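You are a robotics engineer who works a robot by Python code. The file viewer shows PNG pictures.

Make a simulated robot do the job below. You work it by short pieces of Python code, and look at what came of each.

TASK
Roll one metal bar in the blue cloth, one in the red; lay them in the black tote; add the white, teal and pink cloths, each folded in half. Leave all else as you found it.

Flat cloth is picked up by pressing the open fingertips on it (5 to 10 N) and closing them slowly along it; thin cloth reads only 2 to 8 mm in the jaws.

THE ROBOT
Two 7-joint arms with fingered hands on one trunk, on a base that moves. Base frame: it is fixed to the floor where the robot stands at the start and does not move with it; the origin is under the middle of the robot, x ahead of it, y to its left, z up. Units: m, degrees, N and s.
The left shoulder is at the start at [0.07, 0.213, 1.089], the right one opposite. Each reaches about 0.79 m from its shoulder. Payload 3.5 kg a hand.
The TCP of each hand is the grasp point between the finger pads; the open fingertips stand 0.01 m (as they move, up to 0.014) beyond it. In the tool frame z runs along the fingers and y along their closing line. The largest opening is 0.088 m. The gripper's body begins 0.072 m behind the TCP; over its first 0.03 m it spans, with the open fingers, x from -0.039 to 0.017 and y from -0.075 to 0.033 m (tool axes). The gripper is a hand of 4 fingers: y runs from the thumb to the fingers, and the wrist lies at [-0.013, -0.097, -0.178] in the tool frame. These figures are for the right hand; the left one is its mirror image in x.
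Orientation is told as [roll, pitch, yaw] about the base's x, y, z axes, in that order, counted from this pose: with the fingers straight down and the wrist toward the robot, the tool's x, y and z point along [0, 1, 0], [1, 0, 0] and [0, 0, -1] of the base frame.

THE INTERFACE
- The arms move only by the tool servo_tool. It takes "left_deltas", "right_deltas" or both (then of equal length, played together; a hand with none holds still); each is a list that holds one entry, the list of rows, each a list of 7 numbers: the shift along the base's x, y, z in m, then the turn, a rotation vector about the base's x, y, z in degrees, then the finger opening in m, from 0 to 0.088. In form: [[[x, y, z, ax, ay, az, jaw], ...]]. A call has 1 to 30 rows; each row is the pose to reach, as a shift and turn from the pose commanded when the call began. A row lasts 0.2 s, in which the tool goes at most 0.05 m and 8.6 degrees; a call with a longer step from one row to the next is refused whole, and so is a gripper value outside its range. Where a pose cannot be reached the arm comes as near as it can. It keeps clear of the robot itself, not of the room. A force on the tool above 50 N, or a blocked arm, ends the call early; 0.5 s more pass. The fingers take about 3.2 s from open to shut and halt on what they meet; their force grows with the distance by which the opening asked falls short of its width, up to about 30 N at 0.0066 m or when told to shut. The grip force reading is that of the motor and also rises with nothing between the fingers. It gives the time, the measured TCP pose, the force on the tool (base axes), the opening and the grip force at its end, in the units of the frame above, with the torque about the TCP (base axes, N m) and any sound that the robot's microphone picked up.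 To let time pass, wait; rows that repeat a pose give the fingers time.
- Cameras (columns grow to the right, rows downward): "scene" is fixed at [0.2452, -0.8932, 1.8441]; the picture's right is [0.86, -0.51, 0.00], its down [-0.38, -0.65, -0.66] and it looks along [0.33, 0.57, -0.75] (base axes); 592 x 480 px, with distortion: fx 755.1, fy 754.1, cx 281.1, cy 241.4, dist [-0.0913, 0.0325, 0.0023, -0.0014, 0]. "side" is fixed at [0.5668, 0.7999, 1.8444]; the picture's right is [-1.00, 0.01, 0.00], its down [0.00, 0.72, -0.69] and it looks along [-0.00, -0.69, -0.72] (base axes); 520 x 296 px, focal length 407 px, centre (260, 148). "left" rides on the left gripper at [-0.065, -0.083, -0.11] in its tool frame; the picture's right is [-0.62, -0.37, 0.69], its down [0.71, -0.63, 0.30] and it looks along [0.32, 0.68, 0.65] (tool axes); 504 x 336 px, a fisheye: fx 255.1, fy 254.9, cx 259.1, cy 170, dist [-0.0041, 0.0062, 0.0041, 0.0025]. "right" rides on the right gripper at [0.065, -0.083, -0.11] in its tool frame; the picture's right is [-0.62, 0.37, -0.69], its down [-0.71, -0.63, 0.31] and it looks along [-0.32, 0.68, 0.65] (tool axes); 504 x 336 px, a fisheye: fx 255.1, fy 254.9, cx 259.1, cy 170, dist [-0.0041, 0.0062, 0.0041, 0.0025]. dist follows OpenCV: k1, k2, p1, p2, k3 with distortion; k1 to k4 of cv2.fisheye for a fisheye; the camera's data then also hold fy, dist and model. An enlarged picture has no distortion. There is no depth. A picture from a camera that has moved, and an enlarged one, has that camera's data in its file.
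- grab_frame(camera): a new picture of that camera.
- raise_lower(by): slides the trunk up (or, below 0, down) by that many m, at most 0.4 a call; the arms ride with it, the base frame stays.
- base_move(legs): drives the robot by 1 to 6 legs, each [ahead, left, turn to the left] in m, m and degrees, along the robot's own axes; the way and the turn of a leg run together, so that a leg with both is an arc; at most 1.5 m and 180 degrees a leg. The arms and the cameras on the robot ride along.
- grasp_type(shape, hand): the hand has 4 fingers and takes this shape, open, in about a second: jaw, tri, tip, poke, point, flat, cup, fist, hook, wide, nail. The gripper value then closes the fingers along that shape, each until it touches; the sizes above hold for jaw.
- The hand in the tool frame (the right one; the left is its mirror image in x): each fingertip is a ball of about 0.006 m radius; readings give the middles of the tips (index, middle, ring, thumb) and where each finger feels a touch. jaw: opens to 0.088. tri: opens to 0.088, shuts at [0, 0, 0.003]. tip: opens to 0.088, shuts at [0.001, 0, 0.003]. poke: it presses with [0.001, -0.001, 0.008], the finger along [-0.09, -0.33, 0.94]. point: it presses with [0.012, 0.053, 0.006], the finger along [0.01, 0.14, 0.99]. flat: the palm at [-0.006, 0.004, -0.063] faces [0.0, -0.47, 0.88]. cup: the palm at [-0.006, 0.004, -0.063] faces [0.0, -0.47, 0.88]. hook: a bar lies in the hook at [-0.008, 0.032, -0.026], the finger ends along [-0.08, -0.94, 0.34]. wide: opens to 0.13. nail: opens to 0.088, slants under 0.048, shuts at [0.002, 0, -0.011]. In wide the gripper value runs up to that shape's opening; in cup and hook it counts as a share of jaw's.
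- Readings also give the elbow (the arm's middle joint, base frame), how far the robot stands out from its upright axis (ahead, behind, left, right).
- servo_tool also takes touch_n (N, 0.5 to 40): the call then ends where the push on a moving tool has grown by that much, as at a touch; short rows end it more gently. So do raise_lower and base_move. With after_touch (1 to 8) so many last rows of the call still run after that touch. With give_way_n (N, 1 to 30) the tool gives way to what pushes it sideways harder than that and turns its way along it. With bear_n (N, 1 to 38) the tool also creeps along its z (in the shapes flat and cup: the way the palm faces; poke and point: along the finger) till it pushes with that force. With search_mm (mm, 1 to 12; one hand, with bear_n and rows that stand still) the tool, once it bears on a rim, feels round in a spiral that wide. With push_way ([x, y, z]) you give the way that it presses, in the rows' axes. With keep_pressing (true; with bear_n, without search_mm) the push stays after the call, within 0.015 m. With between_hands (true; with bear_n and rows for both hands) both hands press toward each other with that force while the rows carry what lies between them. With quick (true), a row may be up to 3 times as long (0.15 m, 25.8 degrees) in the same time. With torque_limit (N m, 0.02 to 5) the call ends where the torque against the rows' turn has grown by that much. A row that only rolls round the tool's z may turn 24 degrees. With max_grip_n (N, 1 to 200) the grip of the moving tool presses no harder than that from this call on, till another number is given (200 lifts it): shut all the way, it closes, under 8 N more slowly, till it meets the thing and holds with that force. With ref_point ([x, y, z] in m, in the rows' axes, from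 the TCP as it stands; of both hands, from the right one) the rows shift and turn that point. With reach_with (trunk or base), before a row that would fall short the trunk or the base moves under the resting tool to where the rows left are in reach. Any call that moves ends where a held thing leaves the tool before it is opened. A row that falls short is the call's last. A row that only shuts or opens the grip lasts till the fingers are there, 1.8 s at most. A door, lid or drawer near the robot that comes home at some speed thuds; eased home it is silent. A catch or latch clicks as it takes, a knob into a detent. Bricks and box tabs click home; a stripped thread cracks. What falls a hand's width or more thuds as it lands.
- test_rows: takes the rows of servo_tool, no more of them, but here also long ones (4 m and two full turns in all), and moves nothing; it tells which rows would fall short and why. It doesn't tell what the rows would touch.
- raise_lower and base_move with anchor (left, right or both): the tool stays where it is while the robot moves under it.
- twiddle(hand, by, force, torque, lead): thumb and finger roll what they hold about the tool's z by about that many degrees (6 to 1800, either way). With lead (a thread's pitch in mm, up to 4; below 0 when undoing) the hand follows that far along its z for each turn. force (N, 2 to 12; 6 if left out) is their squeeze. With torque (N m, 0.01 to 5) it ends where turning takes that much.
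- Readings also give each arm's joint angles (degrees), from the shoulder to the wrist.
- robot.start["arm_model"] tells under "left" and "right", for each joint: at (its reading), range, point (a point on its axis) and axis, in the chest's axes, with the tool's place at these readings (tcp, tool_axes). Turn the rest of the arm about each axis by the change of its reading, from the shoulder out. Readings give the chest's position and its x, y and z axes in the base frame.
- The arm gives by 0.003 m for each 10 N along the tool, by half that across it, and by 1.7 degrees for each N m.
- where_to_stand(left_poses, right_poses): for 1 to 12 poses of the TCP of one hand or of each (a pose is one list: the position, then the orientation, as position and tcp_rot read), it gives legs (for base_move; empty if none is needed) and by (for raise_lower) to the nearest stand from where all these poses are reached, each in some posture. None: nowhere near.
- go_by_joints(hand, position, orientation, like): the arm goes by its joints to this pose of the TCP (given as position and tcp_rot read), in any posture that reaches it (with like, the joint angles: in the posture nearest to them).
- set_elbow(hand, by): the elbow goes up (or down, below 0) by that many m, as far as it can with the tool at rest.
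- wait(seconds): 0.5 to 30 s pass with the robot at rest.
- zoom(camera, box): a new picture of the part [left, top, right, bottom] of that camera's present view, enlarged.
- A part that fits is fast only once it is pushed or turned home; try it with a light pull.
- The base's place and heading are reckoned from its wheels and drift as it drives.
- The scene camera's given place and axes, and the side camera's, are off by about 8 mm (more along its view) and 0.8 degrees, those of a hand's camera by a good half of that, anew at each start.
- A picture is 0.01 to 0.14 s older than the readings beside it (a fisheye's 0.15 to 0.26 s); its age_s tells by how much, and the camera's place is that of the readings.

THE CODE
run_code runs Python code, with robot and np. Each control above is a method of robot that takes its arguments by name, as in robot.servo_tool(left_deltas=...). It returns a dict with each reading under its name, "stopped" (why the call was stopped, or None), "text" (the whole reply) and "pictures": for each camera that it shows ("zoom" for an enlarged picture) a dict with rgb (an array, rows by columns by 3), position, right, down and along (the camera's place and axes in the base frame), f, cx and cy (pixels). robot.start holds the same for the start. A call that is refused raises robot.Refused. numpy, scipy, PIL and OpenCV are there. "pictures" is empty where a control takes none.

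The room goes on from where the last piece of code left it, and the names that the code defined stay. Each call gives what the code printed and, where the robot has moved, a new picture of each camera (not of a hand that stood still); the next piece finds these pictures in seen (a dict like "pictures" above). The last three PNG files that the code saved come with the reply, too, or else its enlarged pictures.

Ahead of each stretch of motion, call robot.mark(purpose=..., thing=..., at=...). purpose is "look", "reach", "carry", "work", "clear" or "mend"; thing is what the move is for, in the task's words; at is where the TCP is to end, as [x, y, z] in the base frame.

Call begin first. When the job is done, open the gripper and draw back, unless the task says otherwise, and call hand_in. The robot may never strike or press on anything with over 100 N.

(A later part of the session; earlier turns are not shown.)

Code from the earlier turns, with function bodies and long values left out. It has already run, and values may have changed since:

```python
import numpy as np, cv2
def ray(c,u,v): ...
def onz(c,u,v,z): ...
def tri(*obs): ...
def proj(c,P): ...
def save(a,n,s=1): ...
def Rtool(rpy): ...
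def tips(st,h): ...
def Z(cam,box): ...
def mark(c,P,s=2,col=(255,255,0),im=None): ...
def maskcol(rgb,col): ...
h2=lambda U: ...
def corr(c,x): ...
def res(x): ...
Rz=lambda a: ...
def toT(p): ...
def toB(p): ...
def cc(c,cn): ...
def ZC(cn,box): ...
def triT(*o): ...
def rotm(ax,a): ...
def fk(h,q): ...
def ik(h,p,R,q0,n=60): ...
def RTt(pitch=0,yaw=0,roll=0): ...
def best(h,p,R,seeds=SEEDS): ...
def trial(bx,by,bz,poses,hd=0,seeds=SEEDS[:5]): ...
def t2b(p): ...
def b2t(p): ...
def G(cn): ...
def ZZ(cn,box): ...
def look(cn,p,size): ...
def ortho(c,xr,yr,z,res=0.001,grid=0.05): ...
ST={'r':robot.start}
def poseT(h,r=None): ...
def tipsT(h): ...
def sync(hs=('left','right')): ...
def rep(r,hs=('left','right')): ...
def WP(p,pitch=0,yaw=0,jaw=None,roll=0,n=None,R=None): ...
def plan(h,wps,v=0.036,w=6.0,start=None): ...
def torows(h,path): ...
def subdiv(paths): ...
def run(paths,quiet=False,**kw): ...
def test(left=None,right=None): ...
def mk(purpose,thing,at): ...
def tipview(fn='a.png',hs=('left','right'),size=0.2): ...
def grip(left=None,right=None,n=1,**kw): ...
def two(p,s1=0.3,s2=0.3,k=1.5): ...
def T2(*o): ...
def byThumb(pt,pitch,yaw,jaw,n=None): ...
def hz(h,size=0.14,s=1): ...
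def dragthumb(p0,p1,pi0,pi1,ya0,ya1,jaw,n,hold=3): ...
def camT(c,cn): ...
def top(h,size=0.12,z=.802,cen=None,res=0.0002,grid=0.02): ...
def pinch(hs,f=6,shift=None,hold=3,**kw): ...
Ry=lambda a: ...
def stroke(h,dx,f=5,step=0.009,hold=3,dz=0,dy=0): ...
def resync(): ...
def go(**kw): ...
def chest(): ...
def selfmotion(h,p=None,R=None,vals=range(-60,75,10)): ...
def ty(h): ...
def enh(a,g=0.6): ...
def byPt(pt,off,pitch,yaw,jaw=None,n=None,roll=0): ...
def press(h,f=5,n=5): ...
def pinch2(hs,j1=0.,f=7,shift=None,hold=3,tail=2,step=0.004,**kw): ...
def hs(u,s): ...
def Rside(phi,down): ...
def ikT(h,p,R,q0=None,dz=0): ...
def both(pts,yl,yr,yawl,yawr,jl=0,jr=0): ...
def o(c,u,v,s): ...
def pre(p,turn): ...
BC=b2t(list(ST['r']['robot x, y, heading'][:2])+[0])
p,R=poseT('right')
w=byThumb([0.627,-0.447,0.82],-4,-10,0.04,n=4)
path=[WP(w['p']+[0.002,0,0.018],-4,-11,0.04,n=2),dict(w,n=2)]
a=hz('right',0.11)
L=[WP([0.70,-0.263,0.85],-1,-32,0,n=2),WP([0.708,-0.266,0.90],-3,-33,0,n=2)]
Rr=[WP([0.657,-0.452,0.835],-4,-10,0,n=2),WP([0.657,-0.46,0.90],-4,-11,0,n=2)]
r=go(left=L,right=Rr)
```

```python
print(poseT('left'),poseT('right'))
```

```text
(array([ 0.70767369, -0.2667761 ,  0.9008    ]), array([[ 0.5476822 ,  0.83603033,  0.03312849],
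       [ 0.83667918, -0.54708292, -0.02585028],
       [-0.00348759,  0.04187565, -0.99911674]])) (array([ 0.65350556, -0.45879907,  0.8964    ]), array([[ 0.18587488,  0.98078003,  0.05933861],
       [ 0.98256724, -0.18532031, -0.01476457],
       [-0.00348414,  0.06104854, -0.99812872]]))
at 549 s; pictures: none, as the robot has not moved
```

```python
rep(ST['r'])
L=[WP([0.715,-0.277,1.02],-7,-35,0,n=4),WP([0.725,-0.29,1.2],-14,-38,0,n=6)]
Rr=[WP([0.65,-0.469,1.02],-8,-14,0,n=4),WP([0.645,-0.482,1.2],-14,-18,0,n=6)]
test(L,Rr)
save(G('scene')['rgb'],'a.png',1.5);save(G('side')['rgb'],'b.png',2)
save(np.hstack([G('left')['rgb'],G('right')['rgb']]),'c.png',1.3)
print(BC, chest())
```

```text
t 548.7 stopped: None
  left [ 0.7077 -0.2668  0.9008] rpy [ -0.2  -2.4 -33.2] F [-0.8 -0.5 -0.8] M [0.05, -0.13, 0.07] w 0.0 gf 30.0 q [151.  54.  27. 139.  46.  22. -24.]
  right [ 0.6535 -0.4588  0.8964] rpy [ -0.2  -3.5 -10.7] F [ 0.4 -0.1  0.1] M [0.0, 0.05, 0.01] w 0.0038 gf 29.5 q [129.  -2.  56. 109.  45.  14.  -0.]
   > left joints allow a turn about the tool's z of: [190.0, -230.0]
   > right joints allow a turn about the tool's z of: [40.0, -180.0]
   > stops so far: 2
test 10 rows: every row is in reach
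left fingertips at the last pose, as now bent (base frame): [[0.783, -0.081, 1.199], [0.784, -0.063, 1.198], [0.785, -0.051, 1.2], [0.778, -0.075, 1.201]]
right fingertips at the last pose, as now bent (base frame): [[0.764, -0.273, 1.195], [0.762, -0.287, 1.196], [0.755, -0.302, 1.197], [0.749, -0.278, 1.195]]
[ 0.20816132 -0.26868555  0.        ] (array([ 0.21342052, -0.26888756,  1.0901    ]), array([[ 8.66695593e-01,  4.98899668e-01,  3.26703389e-03],
       [-4.98899668e-01,  8.66695593e-01, -2.37675289e-04],
       [-2.90000000e-03, -1.50000000e-03,  1.00000000e+00]]))
at 549 s; pictures: scene, side, a.png, b.png, c.png
```

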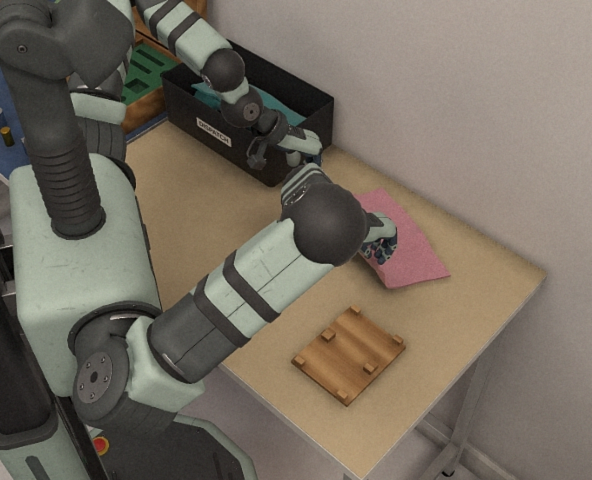

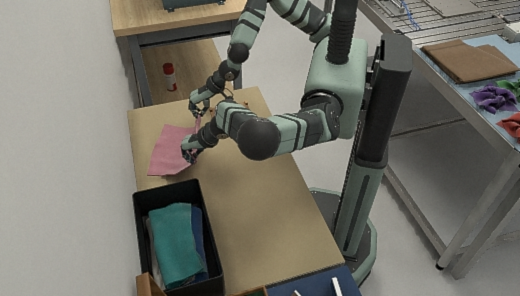

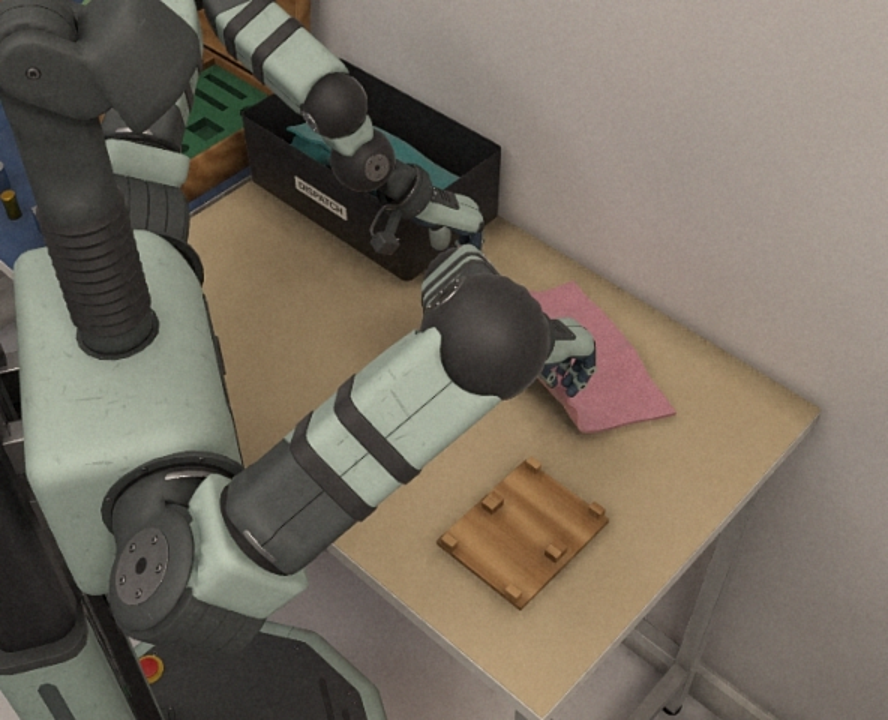

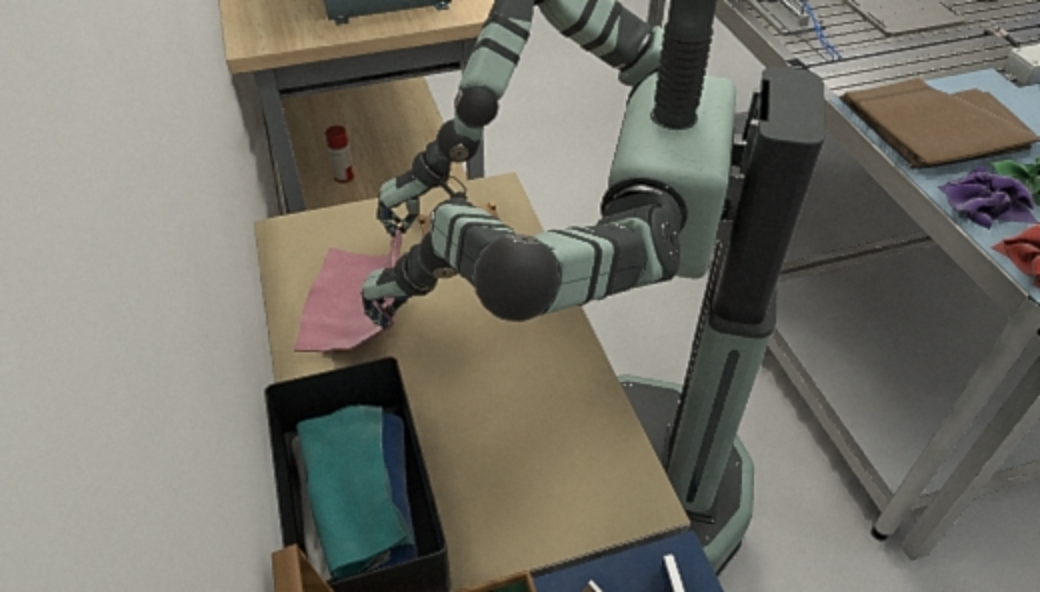

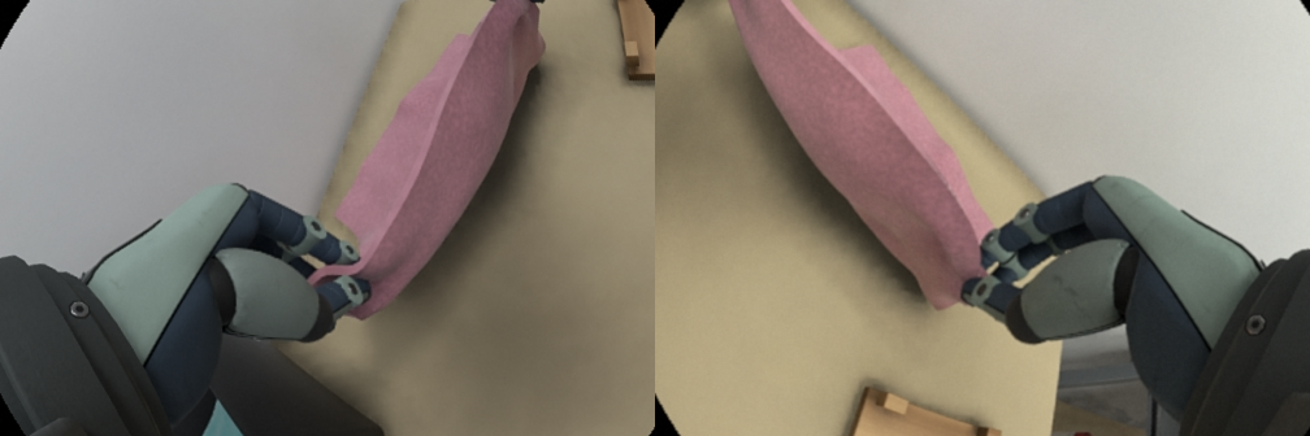

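```python
mk('carry','pink cloth',[0.725,-0.29,1.2])
r=go(left=L,right=Rr)
two([0.70,-0.38,1.08],0.45,0.5)
save(np.hstack([G('left')['rgb'],G('right')['rgb']]),'c.png',1.5)
```

```text
t 551.4 stopped: None
  left [ 0.7253 -0.2907  1.2003] rpy [ -0.2 -13.6 -38. ] F [-1.6 -1.6 -0.9] M [0.04, -0.16, 0.14] w 0.0 gf 30.2 q [167.  50.  62. 110.  72. -17. -37.]
  right [ 0.6462 -0.4819  1.2003] rpy [ -0.2 -13.2 -18.1] F [0.8 0.7 0. ] M [0.03, 0.07, 0.05] w 0.0032 gf 30.1 q [160.   6.  66.  91.  59. -20. -10.]
   > left joints allow a turn about the tool's z of: [150.0, -40.0]
   > right joints allow a turn about the tool's z of: [40.0, -140.0]
   > stops so far: 2
at 554 s; pictures: scene, right, left, side, a.png, b.png, c.png
```

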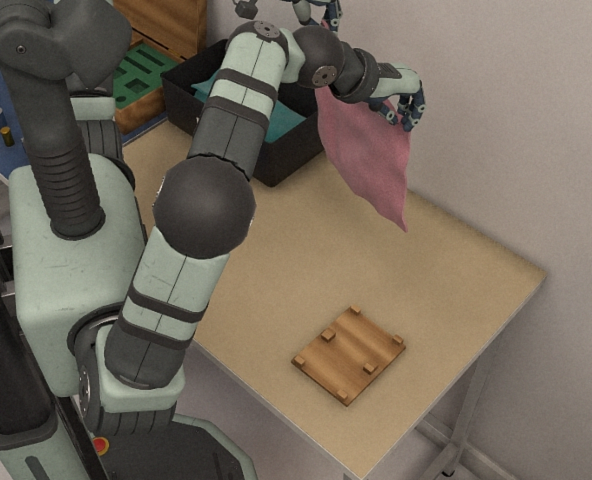

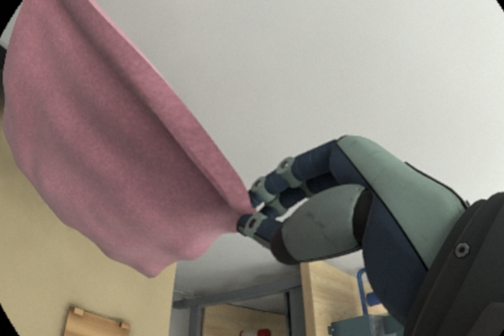

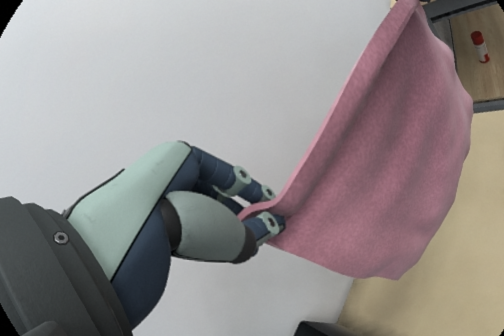

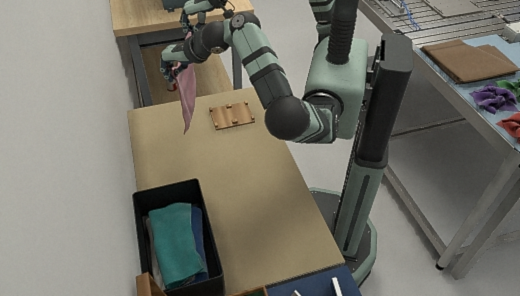

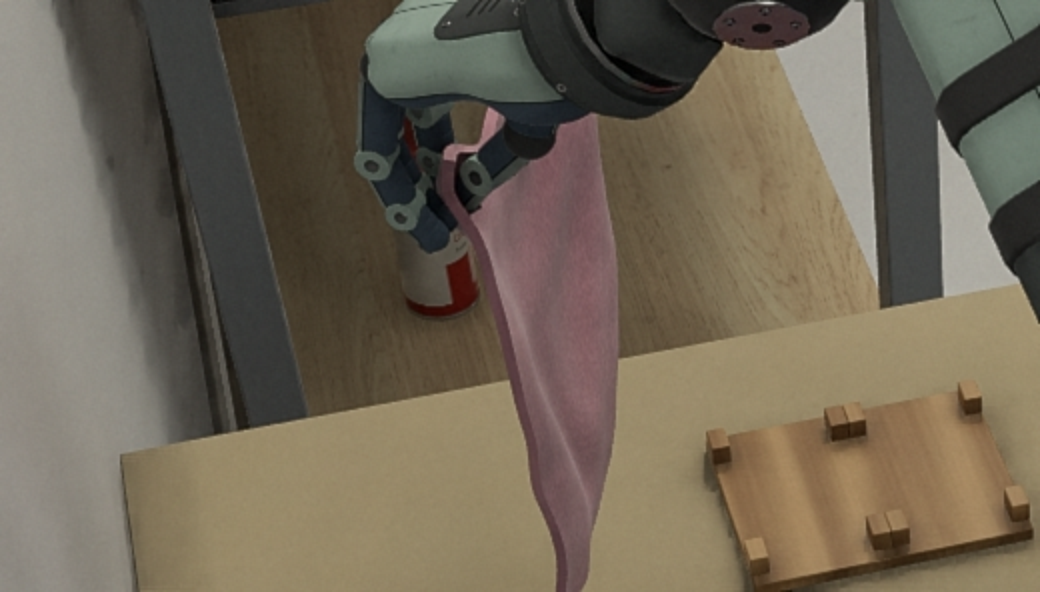

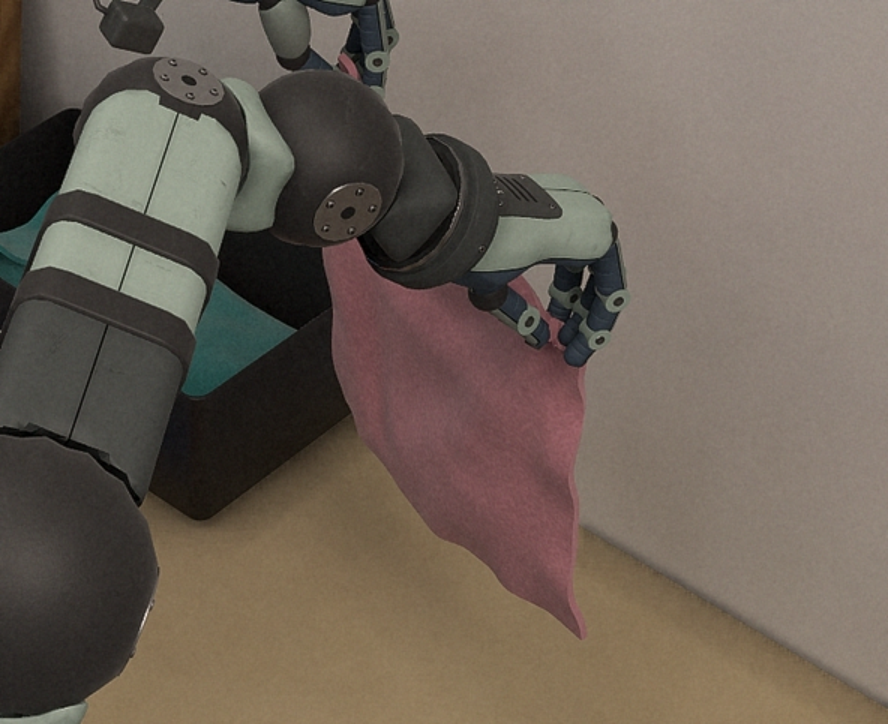

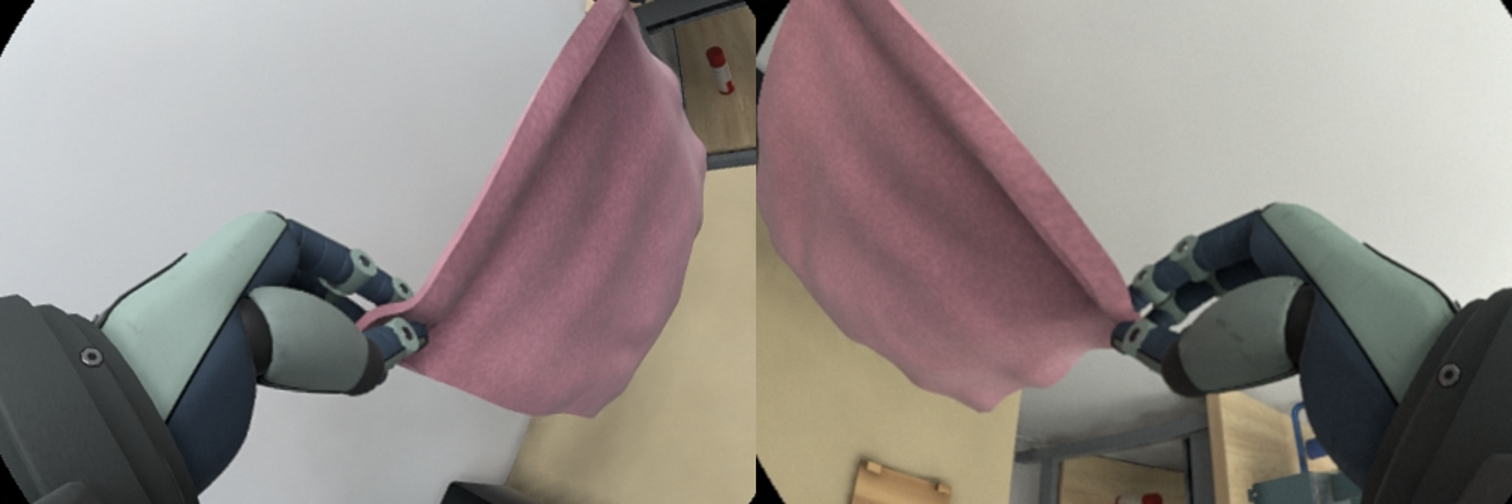

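```python
cl,cr,cs,cc=G('left'),G('right'),G('side'),G('scene')
print('left corner',tri((cl,398,279),(cs,185,133)))
print('right corner',tri((cr,152,277),(cc,406,231)),tri((cr,152,277),(cl,472,101)))
print(tipsT('left').round(3),tipsT('right').round(3))
for h in('left','right'):
    p=poseT(h)[0];print(h,BC+Rz(42.5)@(p-BC))
save(np.hstack([hz('left',0.12),hz('right',0.12)]),'c.png',1.5)
save(look('side',[0.8,0,0.87],0.45)['rgb'],'a.png',2)
```

```text
left corner (array([ 0.7275, -0.2878,  0.9929]), [0.0049, 0.0049])
right corner (array([ 0.6551, -0.5202,  0.9945]), [0.0017, 0.0017]) (array([ 0.6538, -0.5116,  1.0192]), [0.0046, 0.0046])
[[ 0.729 -0.301  1.198]
 [ 0.734 -0.284  1.198]
 [ 0.739 -0.271  1.2  ]
 [ 0.725 -0.293  1.2  ]] [[ 0.66  -0.48   1.199]
 [ 0.653 -0.493  1.199]
 [ 0.642 -0.504  1.201]
 [ 0.644 -0.48   1.2  ]]
left [0.60429872 0.06448889 1.2003    ]
right [ 0.67519143 -0.1299079   1.2003    ]
at 555 s; pictures: c.png, a.png
```

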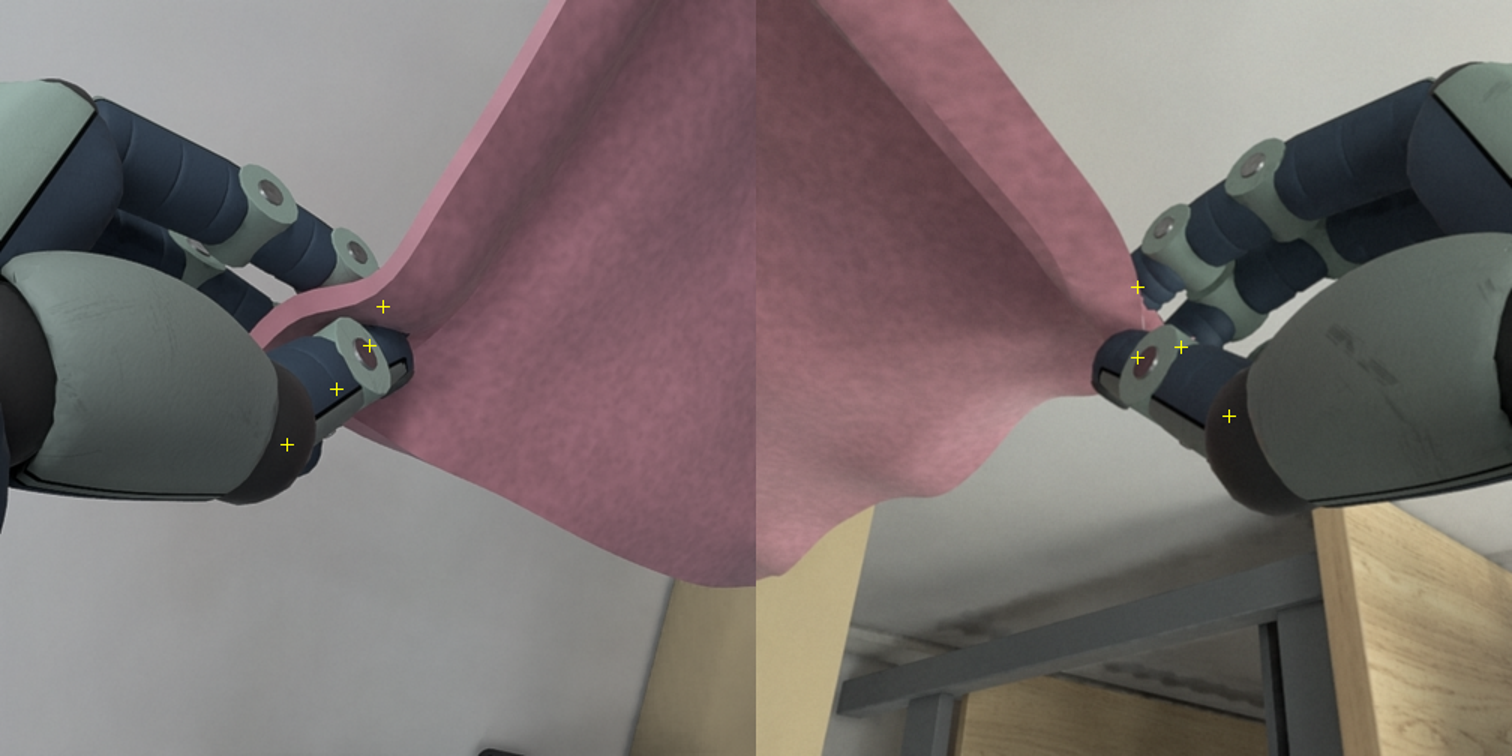

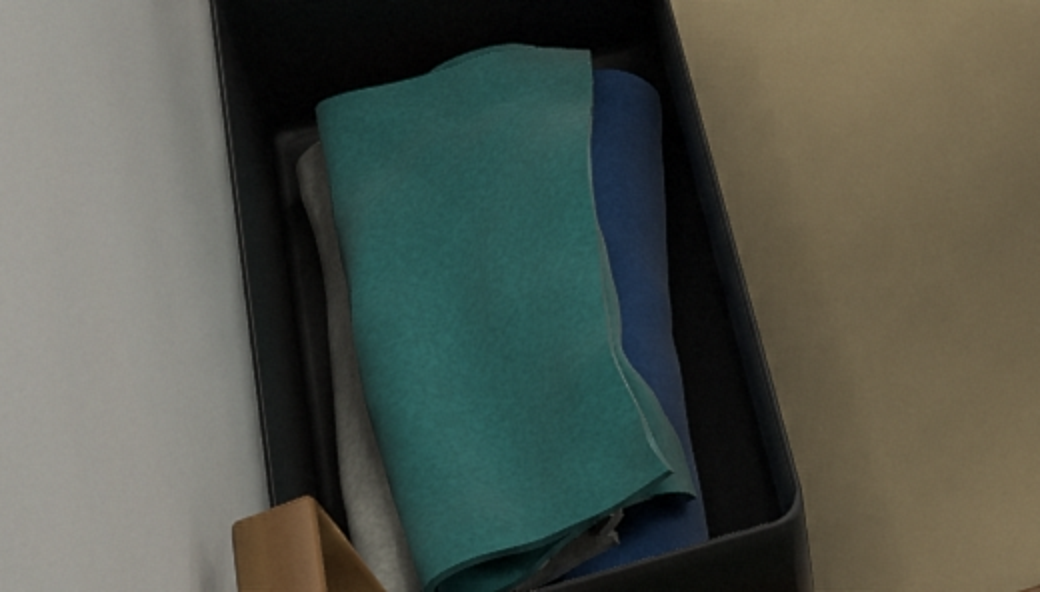

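```python
mk('carry','pink cloth',[0.604,0.064,1.2])
r=robot.base_move(legs=[[0,0,42.5]]); rep(r); sync()
print(chest())
c=look('side',[0.8,0,0.87],0.5)
save(ortho(c,[0.68,0.94],[-0.2,0.2],0.88,res=0.0004,grid=0.02),'a.png',1)
for yr_ in (4,10,16):
    Lq,Rq=both([(0.757,1.17,-12,7),(0.77,1.10,-8,4),(0.857,0.985,-6,6),(0.79,0.905,4,6)],0.10,-0.108,-10,yr_)
    test(Lq,Rq)
```

```text
t 557.1 stopped: None
  left [0.6017 0.0659 1.2005] rpy [ -0.3 -13.7   4.8] F [ 0.3 -2.6 -0.9] M [0.13, -0.07, 0.12] w 0.0 gf 30.0 q [167.  50.  62. 110.  72. -17. -37.]
  right [ 0.6737 -0.1281  1.2005] rpy [ -0.2 -13.3  24.8] F [-0.1  1.5  0.4] M [-0.08, 0.09, 0.04] w 0.0021 gf 29.6 q [160.   6.  66.  91.  59. -20. -10.]
   > stops so far: 2
(array([ 0.21155242, -0.26603972,  1.09      ]), array([[ 0.97452309, -0.22425538,  0.00140961],
       [ 0.22425538,  0.97452309,  0.00229412],
       [-0.0019    , -0.0019    ,  1.        ]]))
test 23 rows: every row is in reach
left fingertips at the last pose, as now bent (base frame): [[0.738, 0.315, 0.9], [0.73, 0.331, 0.903], [0.725, 0.343, 0.905], [0.731, 0.318, 0.905]]
right fingertips at the last pose, as now bent (base frame): [[0.798, 0.13, 0.9], [0.798, 0.115, 0.901], [0.799, 0.1, 0.905], [0.785, 0.123, 0.904]]
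test 23 rows: every row is in reach
left fingertips at the last pose, as now bent (base frame): [[0.738, 0.315, 0.9], [0.73, 0.331, 0.903], [0.725, 0.343, 0.905], [0.731, 0.318, 0.905]]
right fingertips at the last pose, as now bent (base frame): [[0.797, 0.131, 0.9], [0.799, 0.116, 0.901], [0.801, 0.101, 0.905], [0.785, 0.122, 0.904]]
test 23 rows: every row is in reach
left fingertips at the last pose, as now bent (base frame): [[0.738, 0.315, 0.9], [0.73, 0.331, 0.903], [0.725, 0.343, 0.905], [0.731, 0.318, 0.905]]
right fingertips at the last pose, as now bent (base frame): [[0.796, 0.131, 0.9], [0.799, 0.117, 0.901], [0.803, 0.103, 0.905], [0.785, 0.122, 0.904]]
at 559 s; pictures: scene, right, left, side, a.png
```

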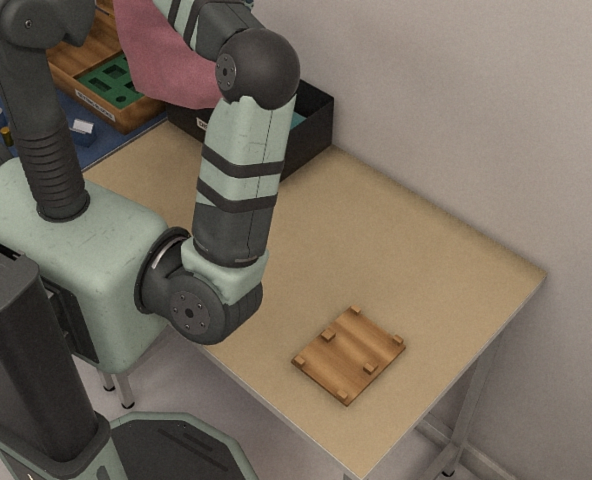

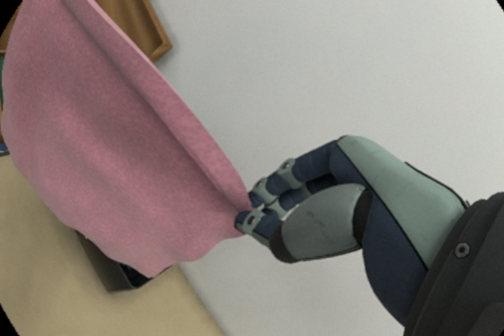

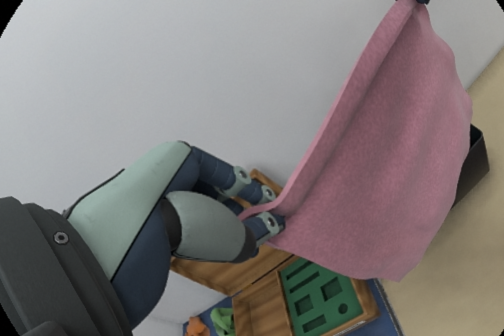

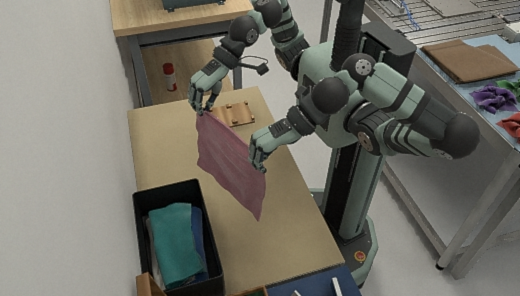

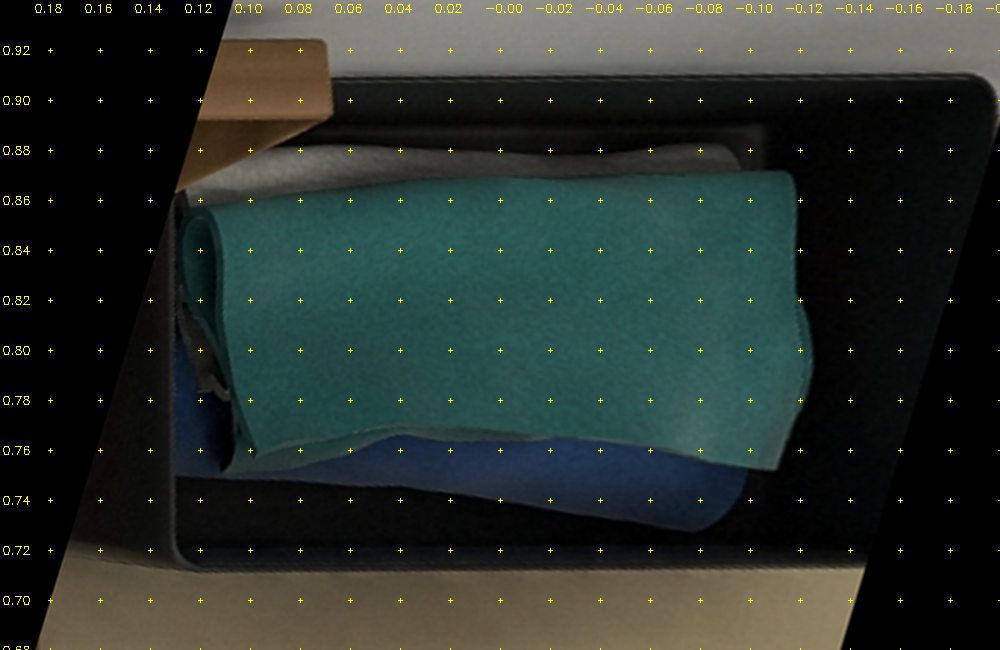

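```python
L=[WP([0.76,0.103,1.18],-12,-9,0,n=8),WP([0.772,0.103,1.112],-8,-10,0,n=5)]
Rr=[WP([0.752,-0.102,1.18],-12,8,0,n=8),WP([0.764,-0.102,1.098],-8,7,0,n=5)]
mk('carry','pink cloth',[0.772,0.103,1.112])
r=go(left=L,right=Rr)
save(look('side',[0.79,0,0.97],0.55)['rgb'],'a.png',2)
save(np.hstack([G('left')['rgb'],G('right')['rgb']]),'c.png',1.5)
```

```text
t 562.5 stopped: None
  left [0.7723 0.1028 1.1117] rpy [ 0.1 -8.  -9.8] F [-0.2 -2.  -1.2] M [0.12, -0.1, 0.13] w 0.0 gf 30.2 q [137.  36.  56.  72.  49. -25. -65.]
  right [ 0.7649 -0.1025  1.0978] rpy [-0.  -7.8  7.2] F [0.3 1.3 0.3] M [-0.07, 0.04, 0.02] w 0.002 gf 30.1 q [143. -11.  54.  71.  61. -19.  -2.]
   > left joints allow a turn about the tool's z of: [60.0, -80.0]
   > right joints allow a turn about the tool's z of: [0.0, -110.0]
   > stops so far: 2
at 564 s; pictures: scene, right, left, side, a.png, c.png
```

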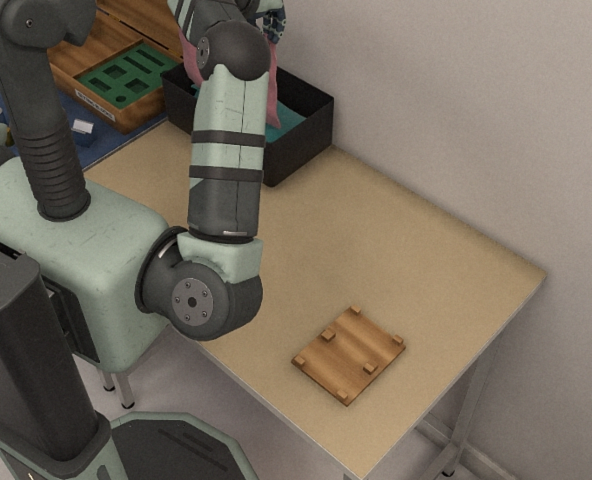

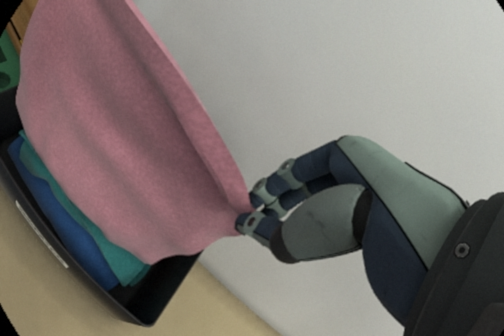

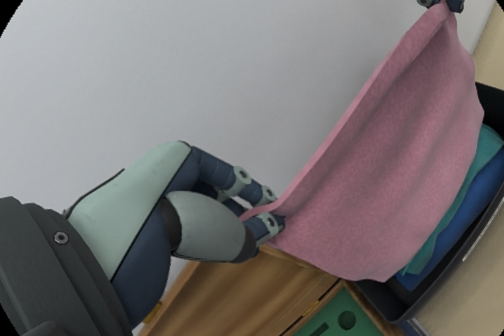

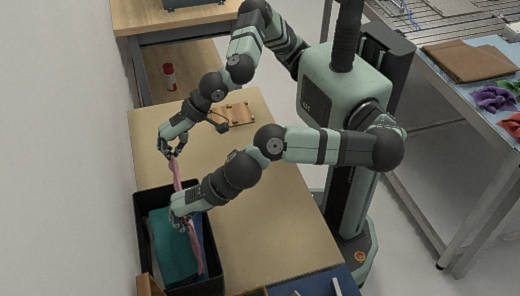

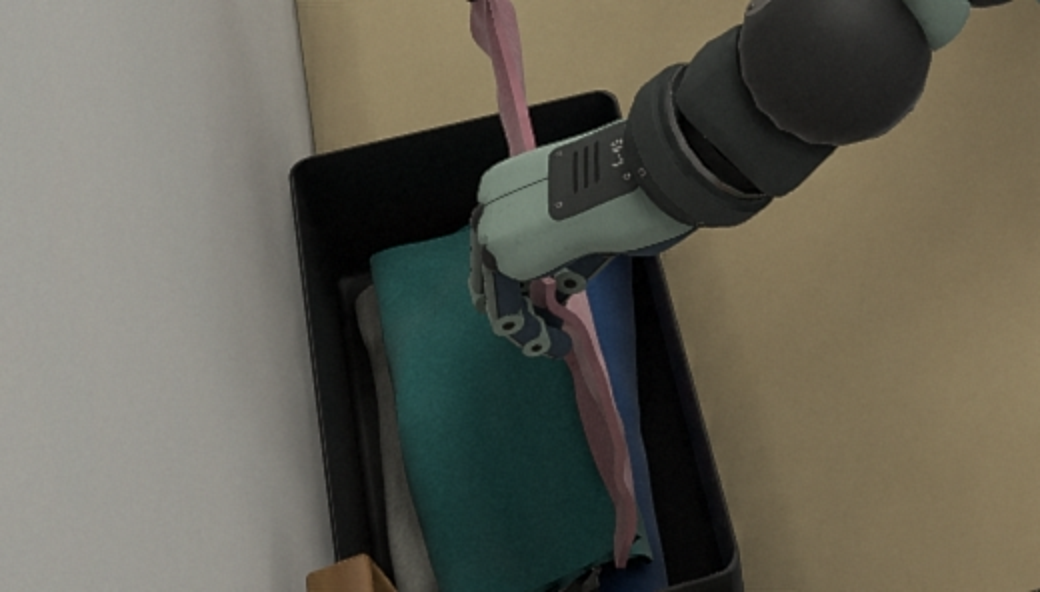

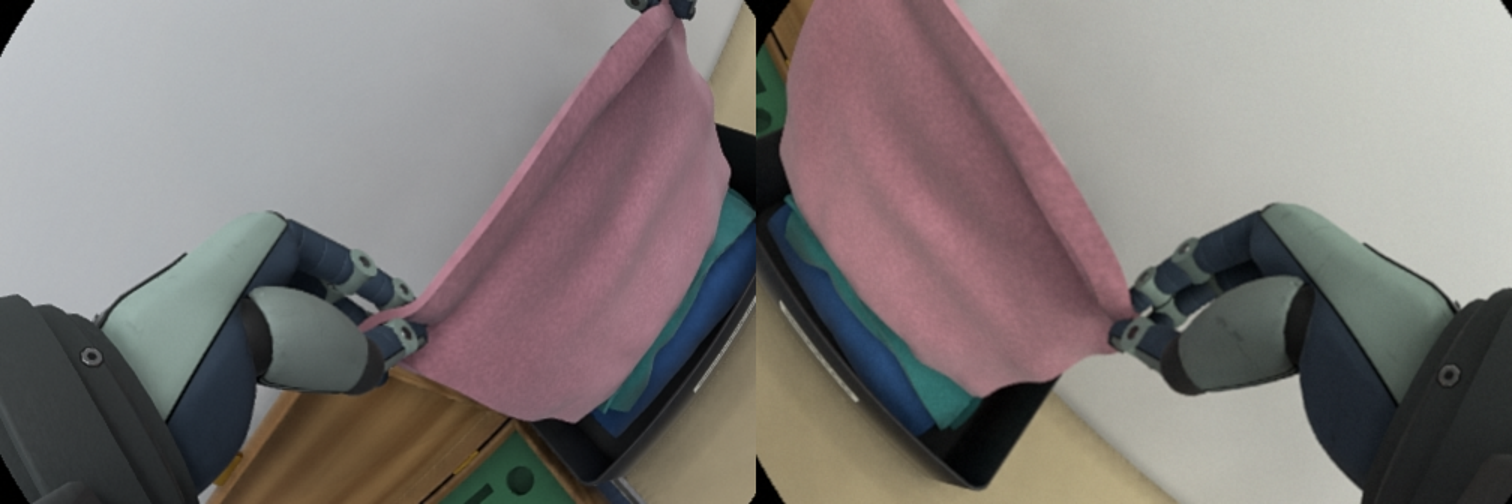

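```python
cl,cr,cc=G('left'),G('right'),G('scene');cs=look('side',[0.79,0,0.97],0.55)
print('left corner',tri((cl,385,282),o(cs,620,566,2)))
print('right corner',tri((cr,148,265),(cc,281,129)))
a=look('left',[0.77,0.06,0.89],0.2);b=look('right',[0.77,-0.08,0.88],0.2)
save(np.hstack([a['rgb'],b['rgb']]),'c.png',1.5)
save(np.vstack([ortho(cl,[0.70,0.84],[-0.17,0.17],0.895,res=0.0004,grid=0.02),ortho(cr,[0.70,0.84],[-0.17,0.17],0.885,res=0.0004,grid=0.02)]),'a.png',1)
```

```text
left corner (array([0.77  , 0.1251, 0.9047]), [0.0011, 0.0011])
right corner (array([ 0.7863, -0.1235,  0.884 ]), [0.0027, 0.0027])
at 564 s; pictures: c.png, a.png
```

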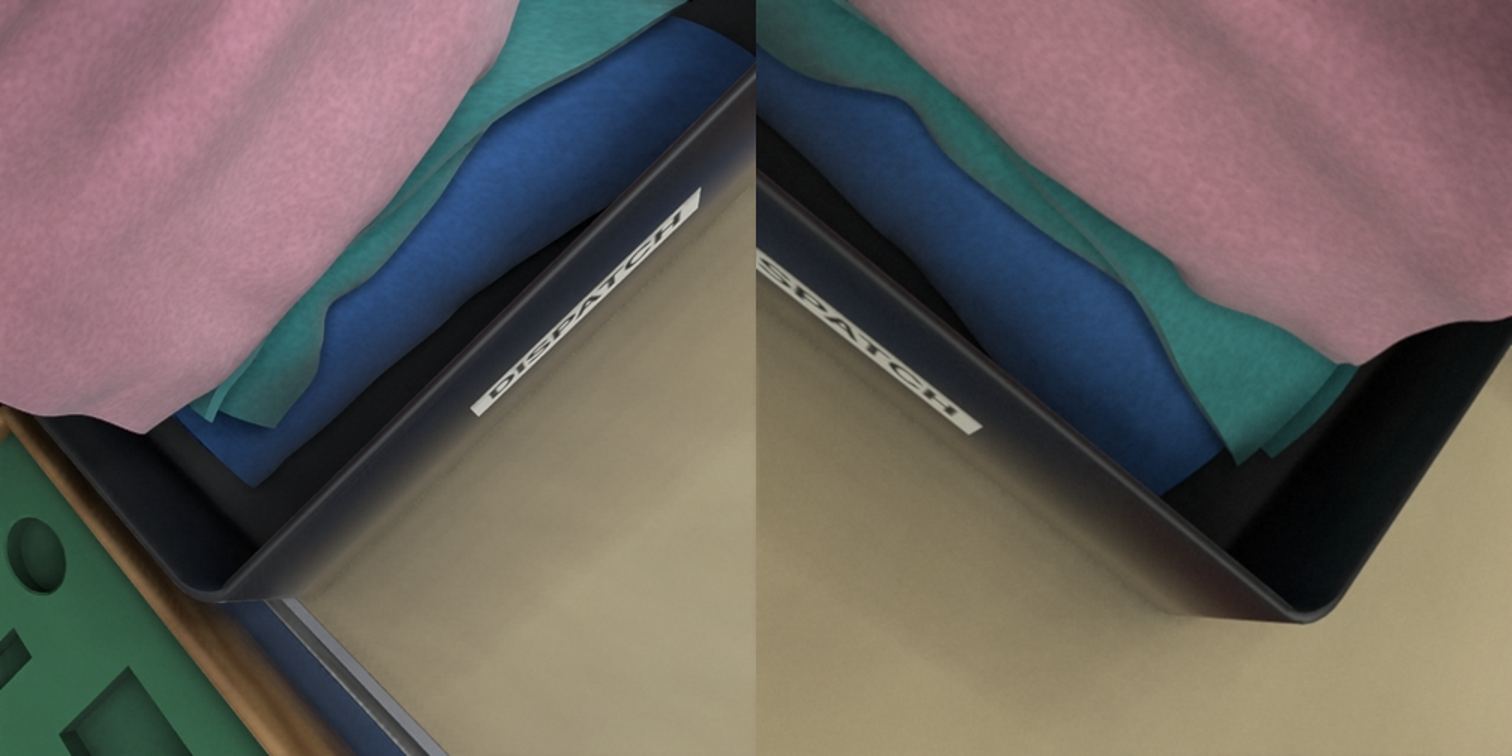

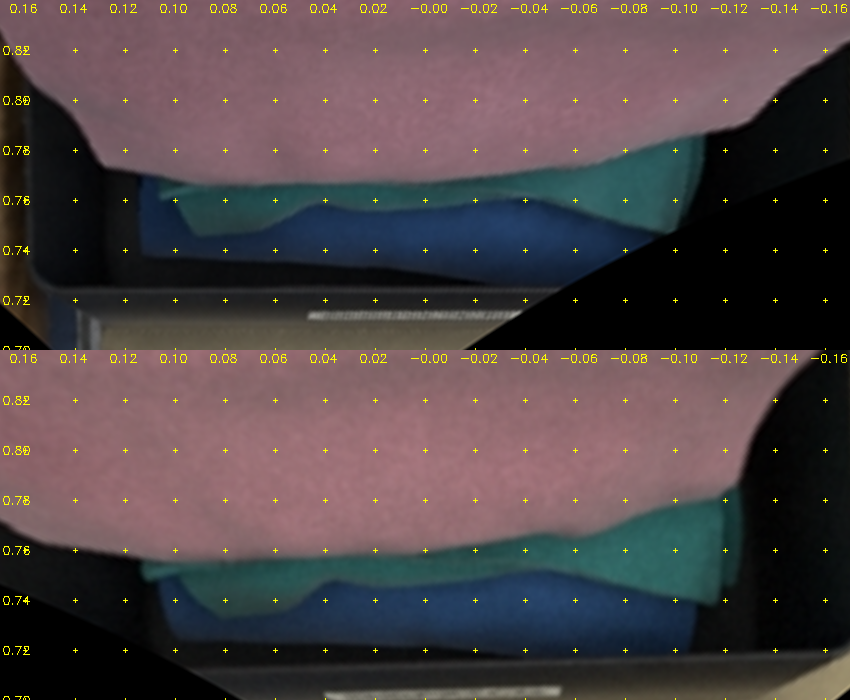

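```python
yl,yr=0.096,-0.109
Lp=[(0.783,1.092,-7,3),(0.808,1.081,-6,2),(0.833,1.062,-6,2),(0.851,1.033,-6,2),(0.859,1.004,-6,2)]
Rp=[(0.764,1.075,-7,3),(0.797,1.064,-6,2),(0.828,1.045,-6,2),(0.849,1.017,-6,2),(0.859,0.988,-6,2)]
L=[WP([x,yl,z],p,-9,0,n=n) for x,z,p,n in Lp];Rr=[WP([x,yr,z],p,9,0,n=n) for x,z,p,n in Rp]
mk('work','pink cloth',[0.859,yl,1.004])
r=go(left=L,right=Rr)
save(look('side',[0.79,0,0.92],0.5)['rgb'],'a.png',2)
cl,cr=G('left'),G('right')
save(np.hstack([cl['rgb'],cr['rgb']]),'c.png',1.5)
save(np.vstack([ortho(cl,[0.70,0.86],[-0.17,0.17],0.885,res=0.0004,grid=0.02),ortho(cr,[0.70,0.86],[-0.17,0.17],0.875,res=0.0004,grid=0.02)]),'b.png',1)
```

```text
t 566.6 stopped: None
  left [0.8593 0.095  1.0039] rpy [ 0.1 -6.  -9.2] F [-0.1 -2.3 -1.5] M [0.1, -0.13, 0.09] w 0.0 gf 30.5 q [118.  22.  51.  50.  37. -27. -64.]
  right [ 0.86   -0.1089  0.988 ] rpy [ 0. -6.  9.] F [0.4 1.3 0.7] M [-0.03, 0.08, 0.05] w 0.002 gf 29.6 q [124. -12.  42.  55.  48. -15.  -9.]
   > left joints allow a turn about the tool's z of: [30.0, -60.0]
   > right joints allow a turn about the tool's z of: [10.0, -80.0]
   > stops so far: 2
at 567 s; pictures: scene, right, left, side, a.png, c.png, b.png
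```

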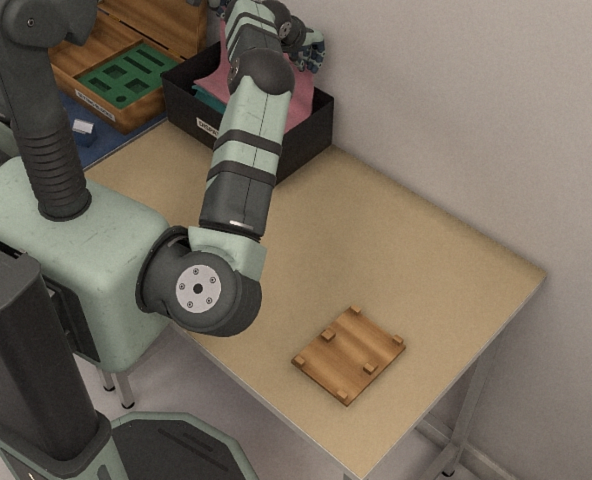

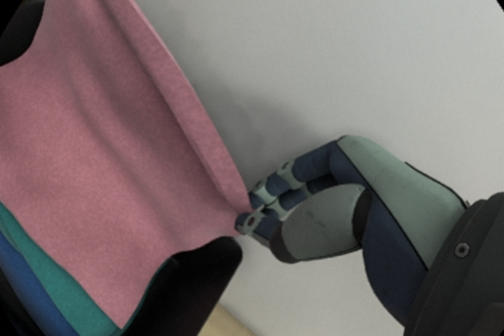

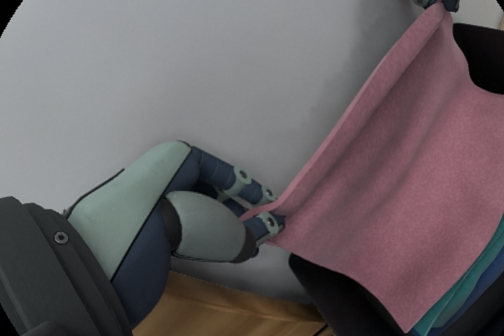

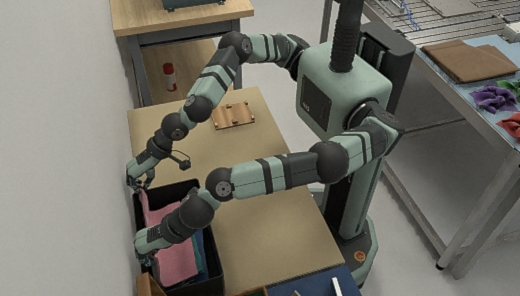

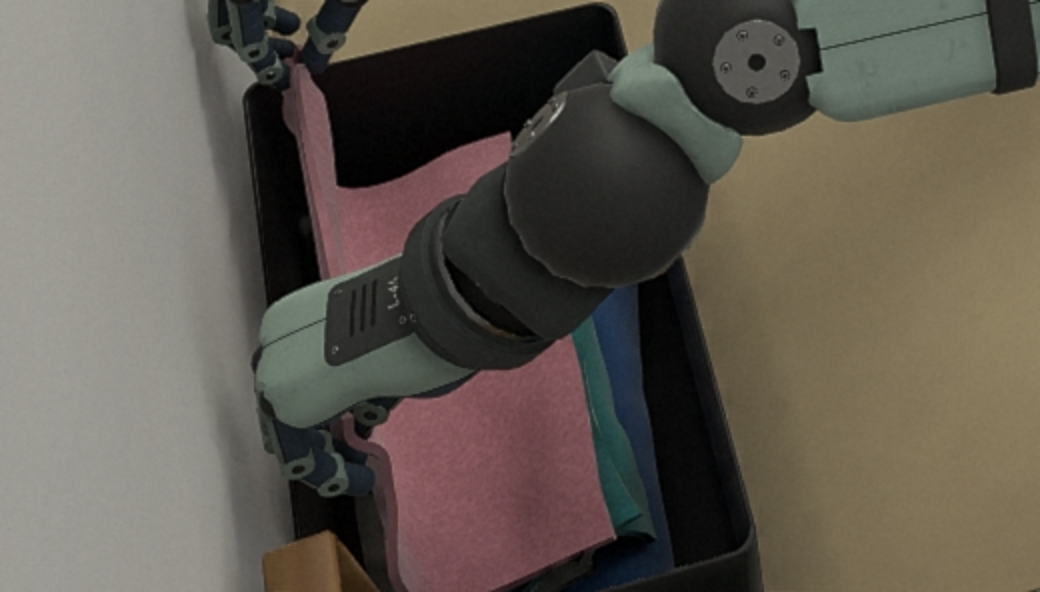

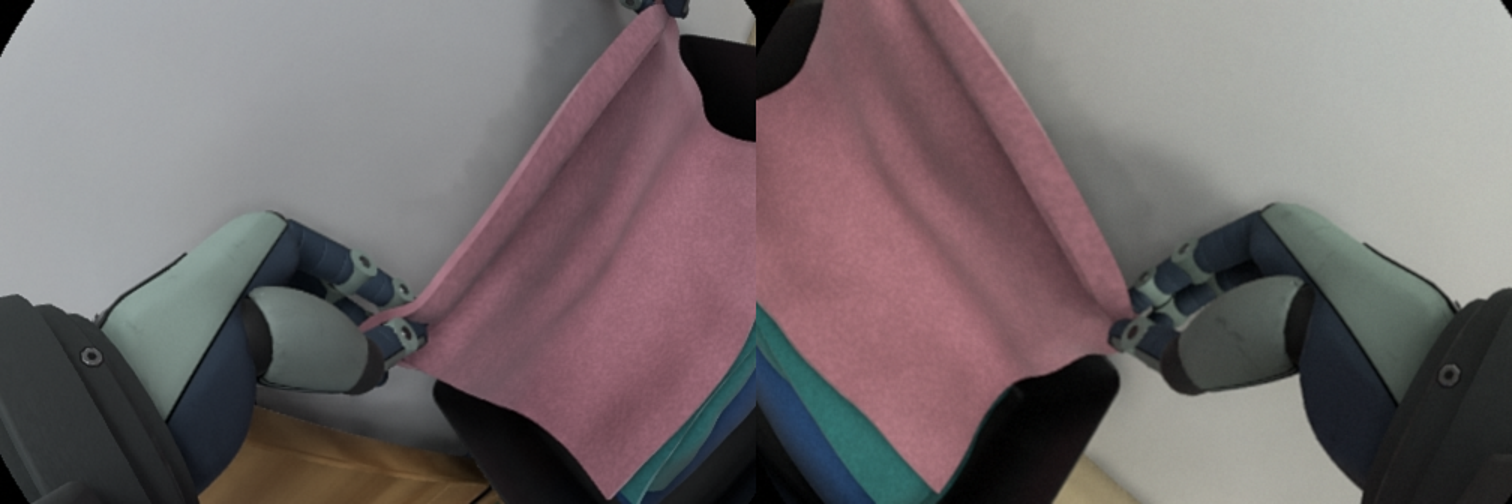

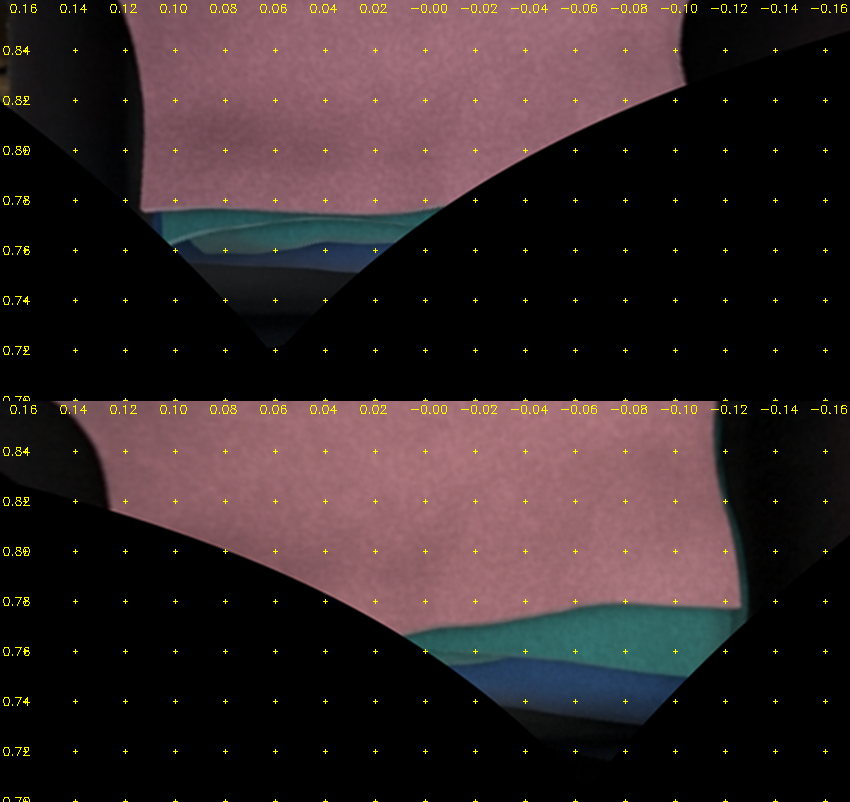

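```python
cl,cr=G('left'),G('right');cs=look('side',[0.79,0,0.92],0.5)
print('left corner',tri((cl,408,333),o(cs,616,538,2)))
print('right corner',tri((cr,121,329),o(cs,510,133,2)))
a=look('side',poseT('left')[0],0.14);b=look('side',poseT('right')[0],0.14)
save(np.vstack([mark(a,tipsT('left'),s=1),mark(b,tipsT('right'),s=1)]),'a.png',1.7)
save(np.hstack([hz('left',0.12),hz('right',0.12)]),'c.png',1.5)
save(look('scene',[0.85,-0.1,0.95],0.25)['rgb'],'b.png',1.5)
```

```text
left corner (array([0.773 , 0.1114, 0.8863]), [0.001, 0.001])
right corner (array([ 0.7788, -0.1243,  0.8822]), [0.0022, 0.0022])
at 567 s; pictures: a.png, c.png, b.png
```

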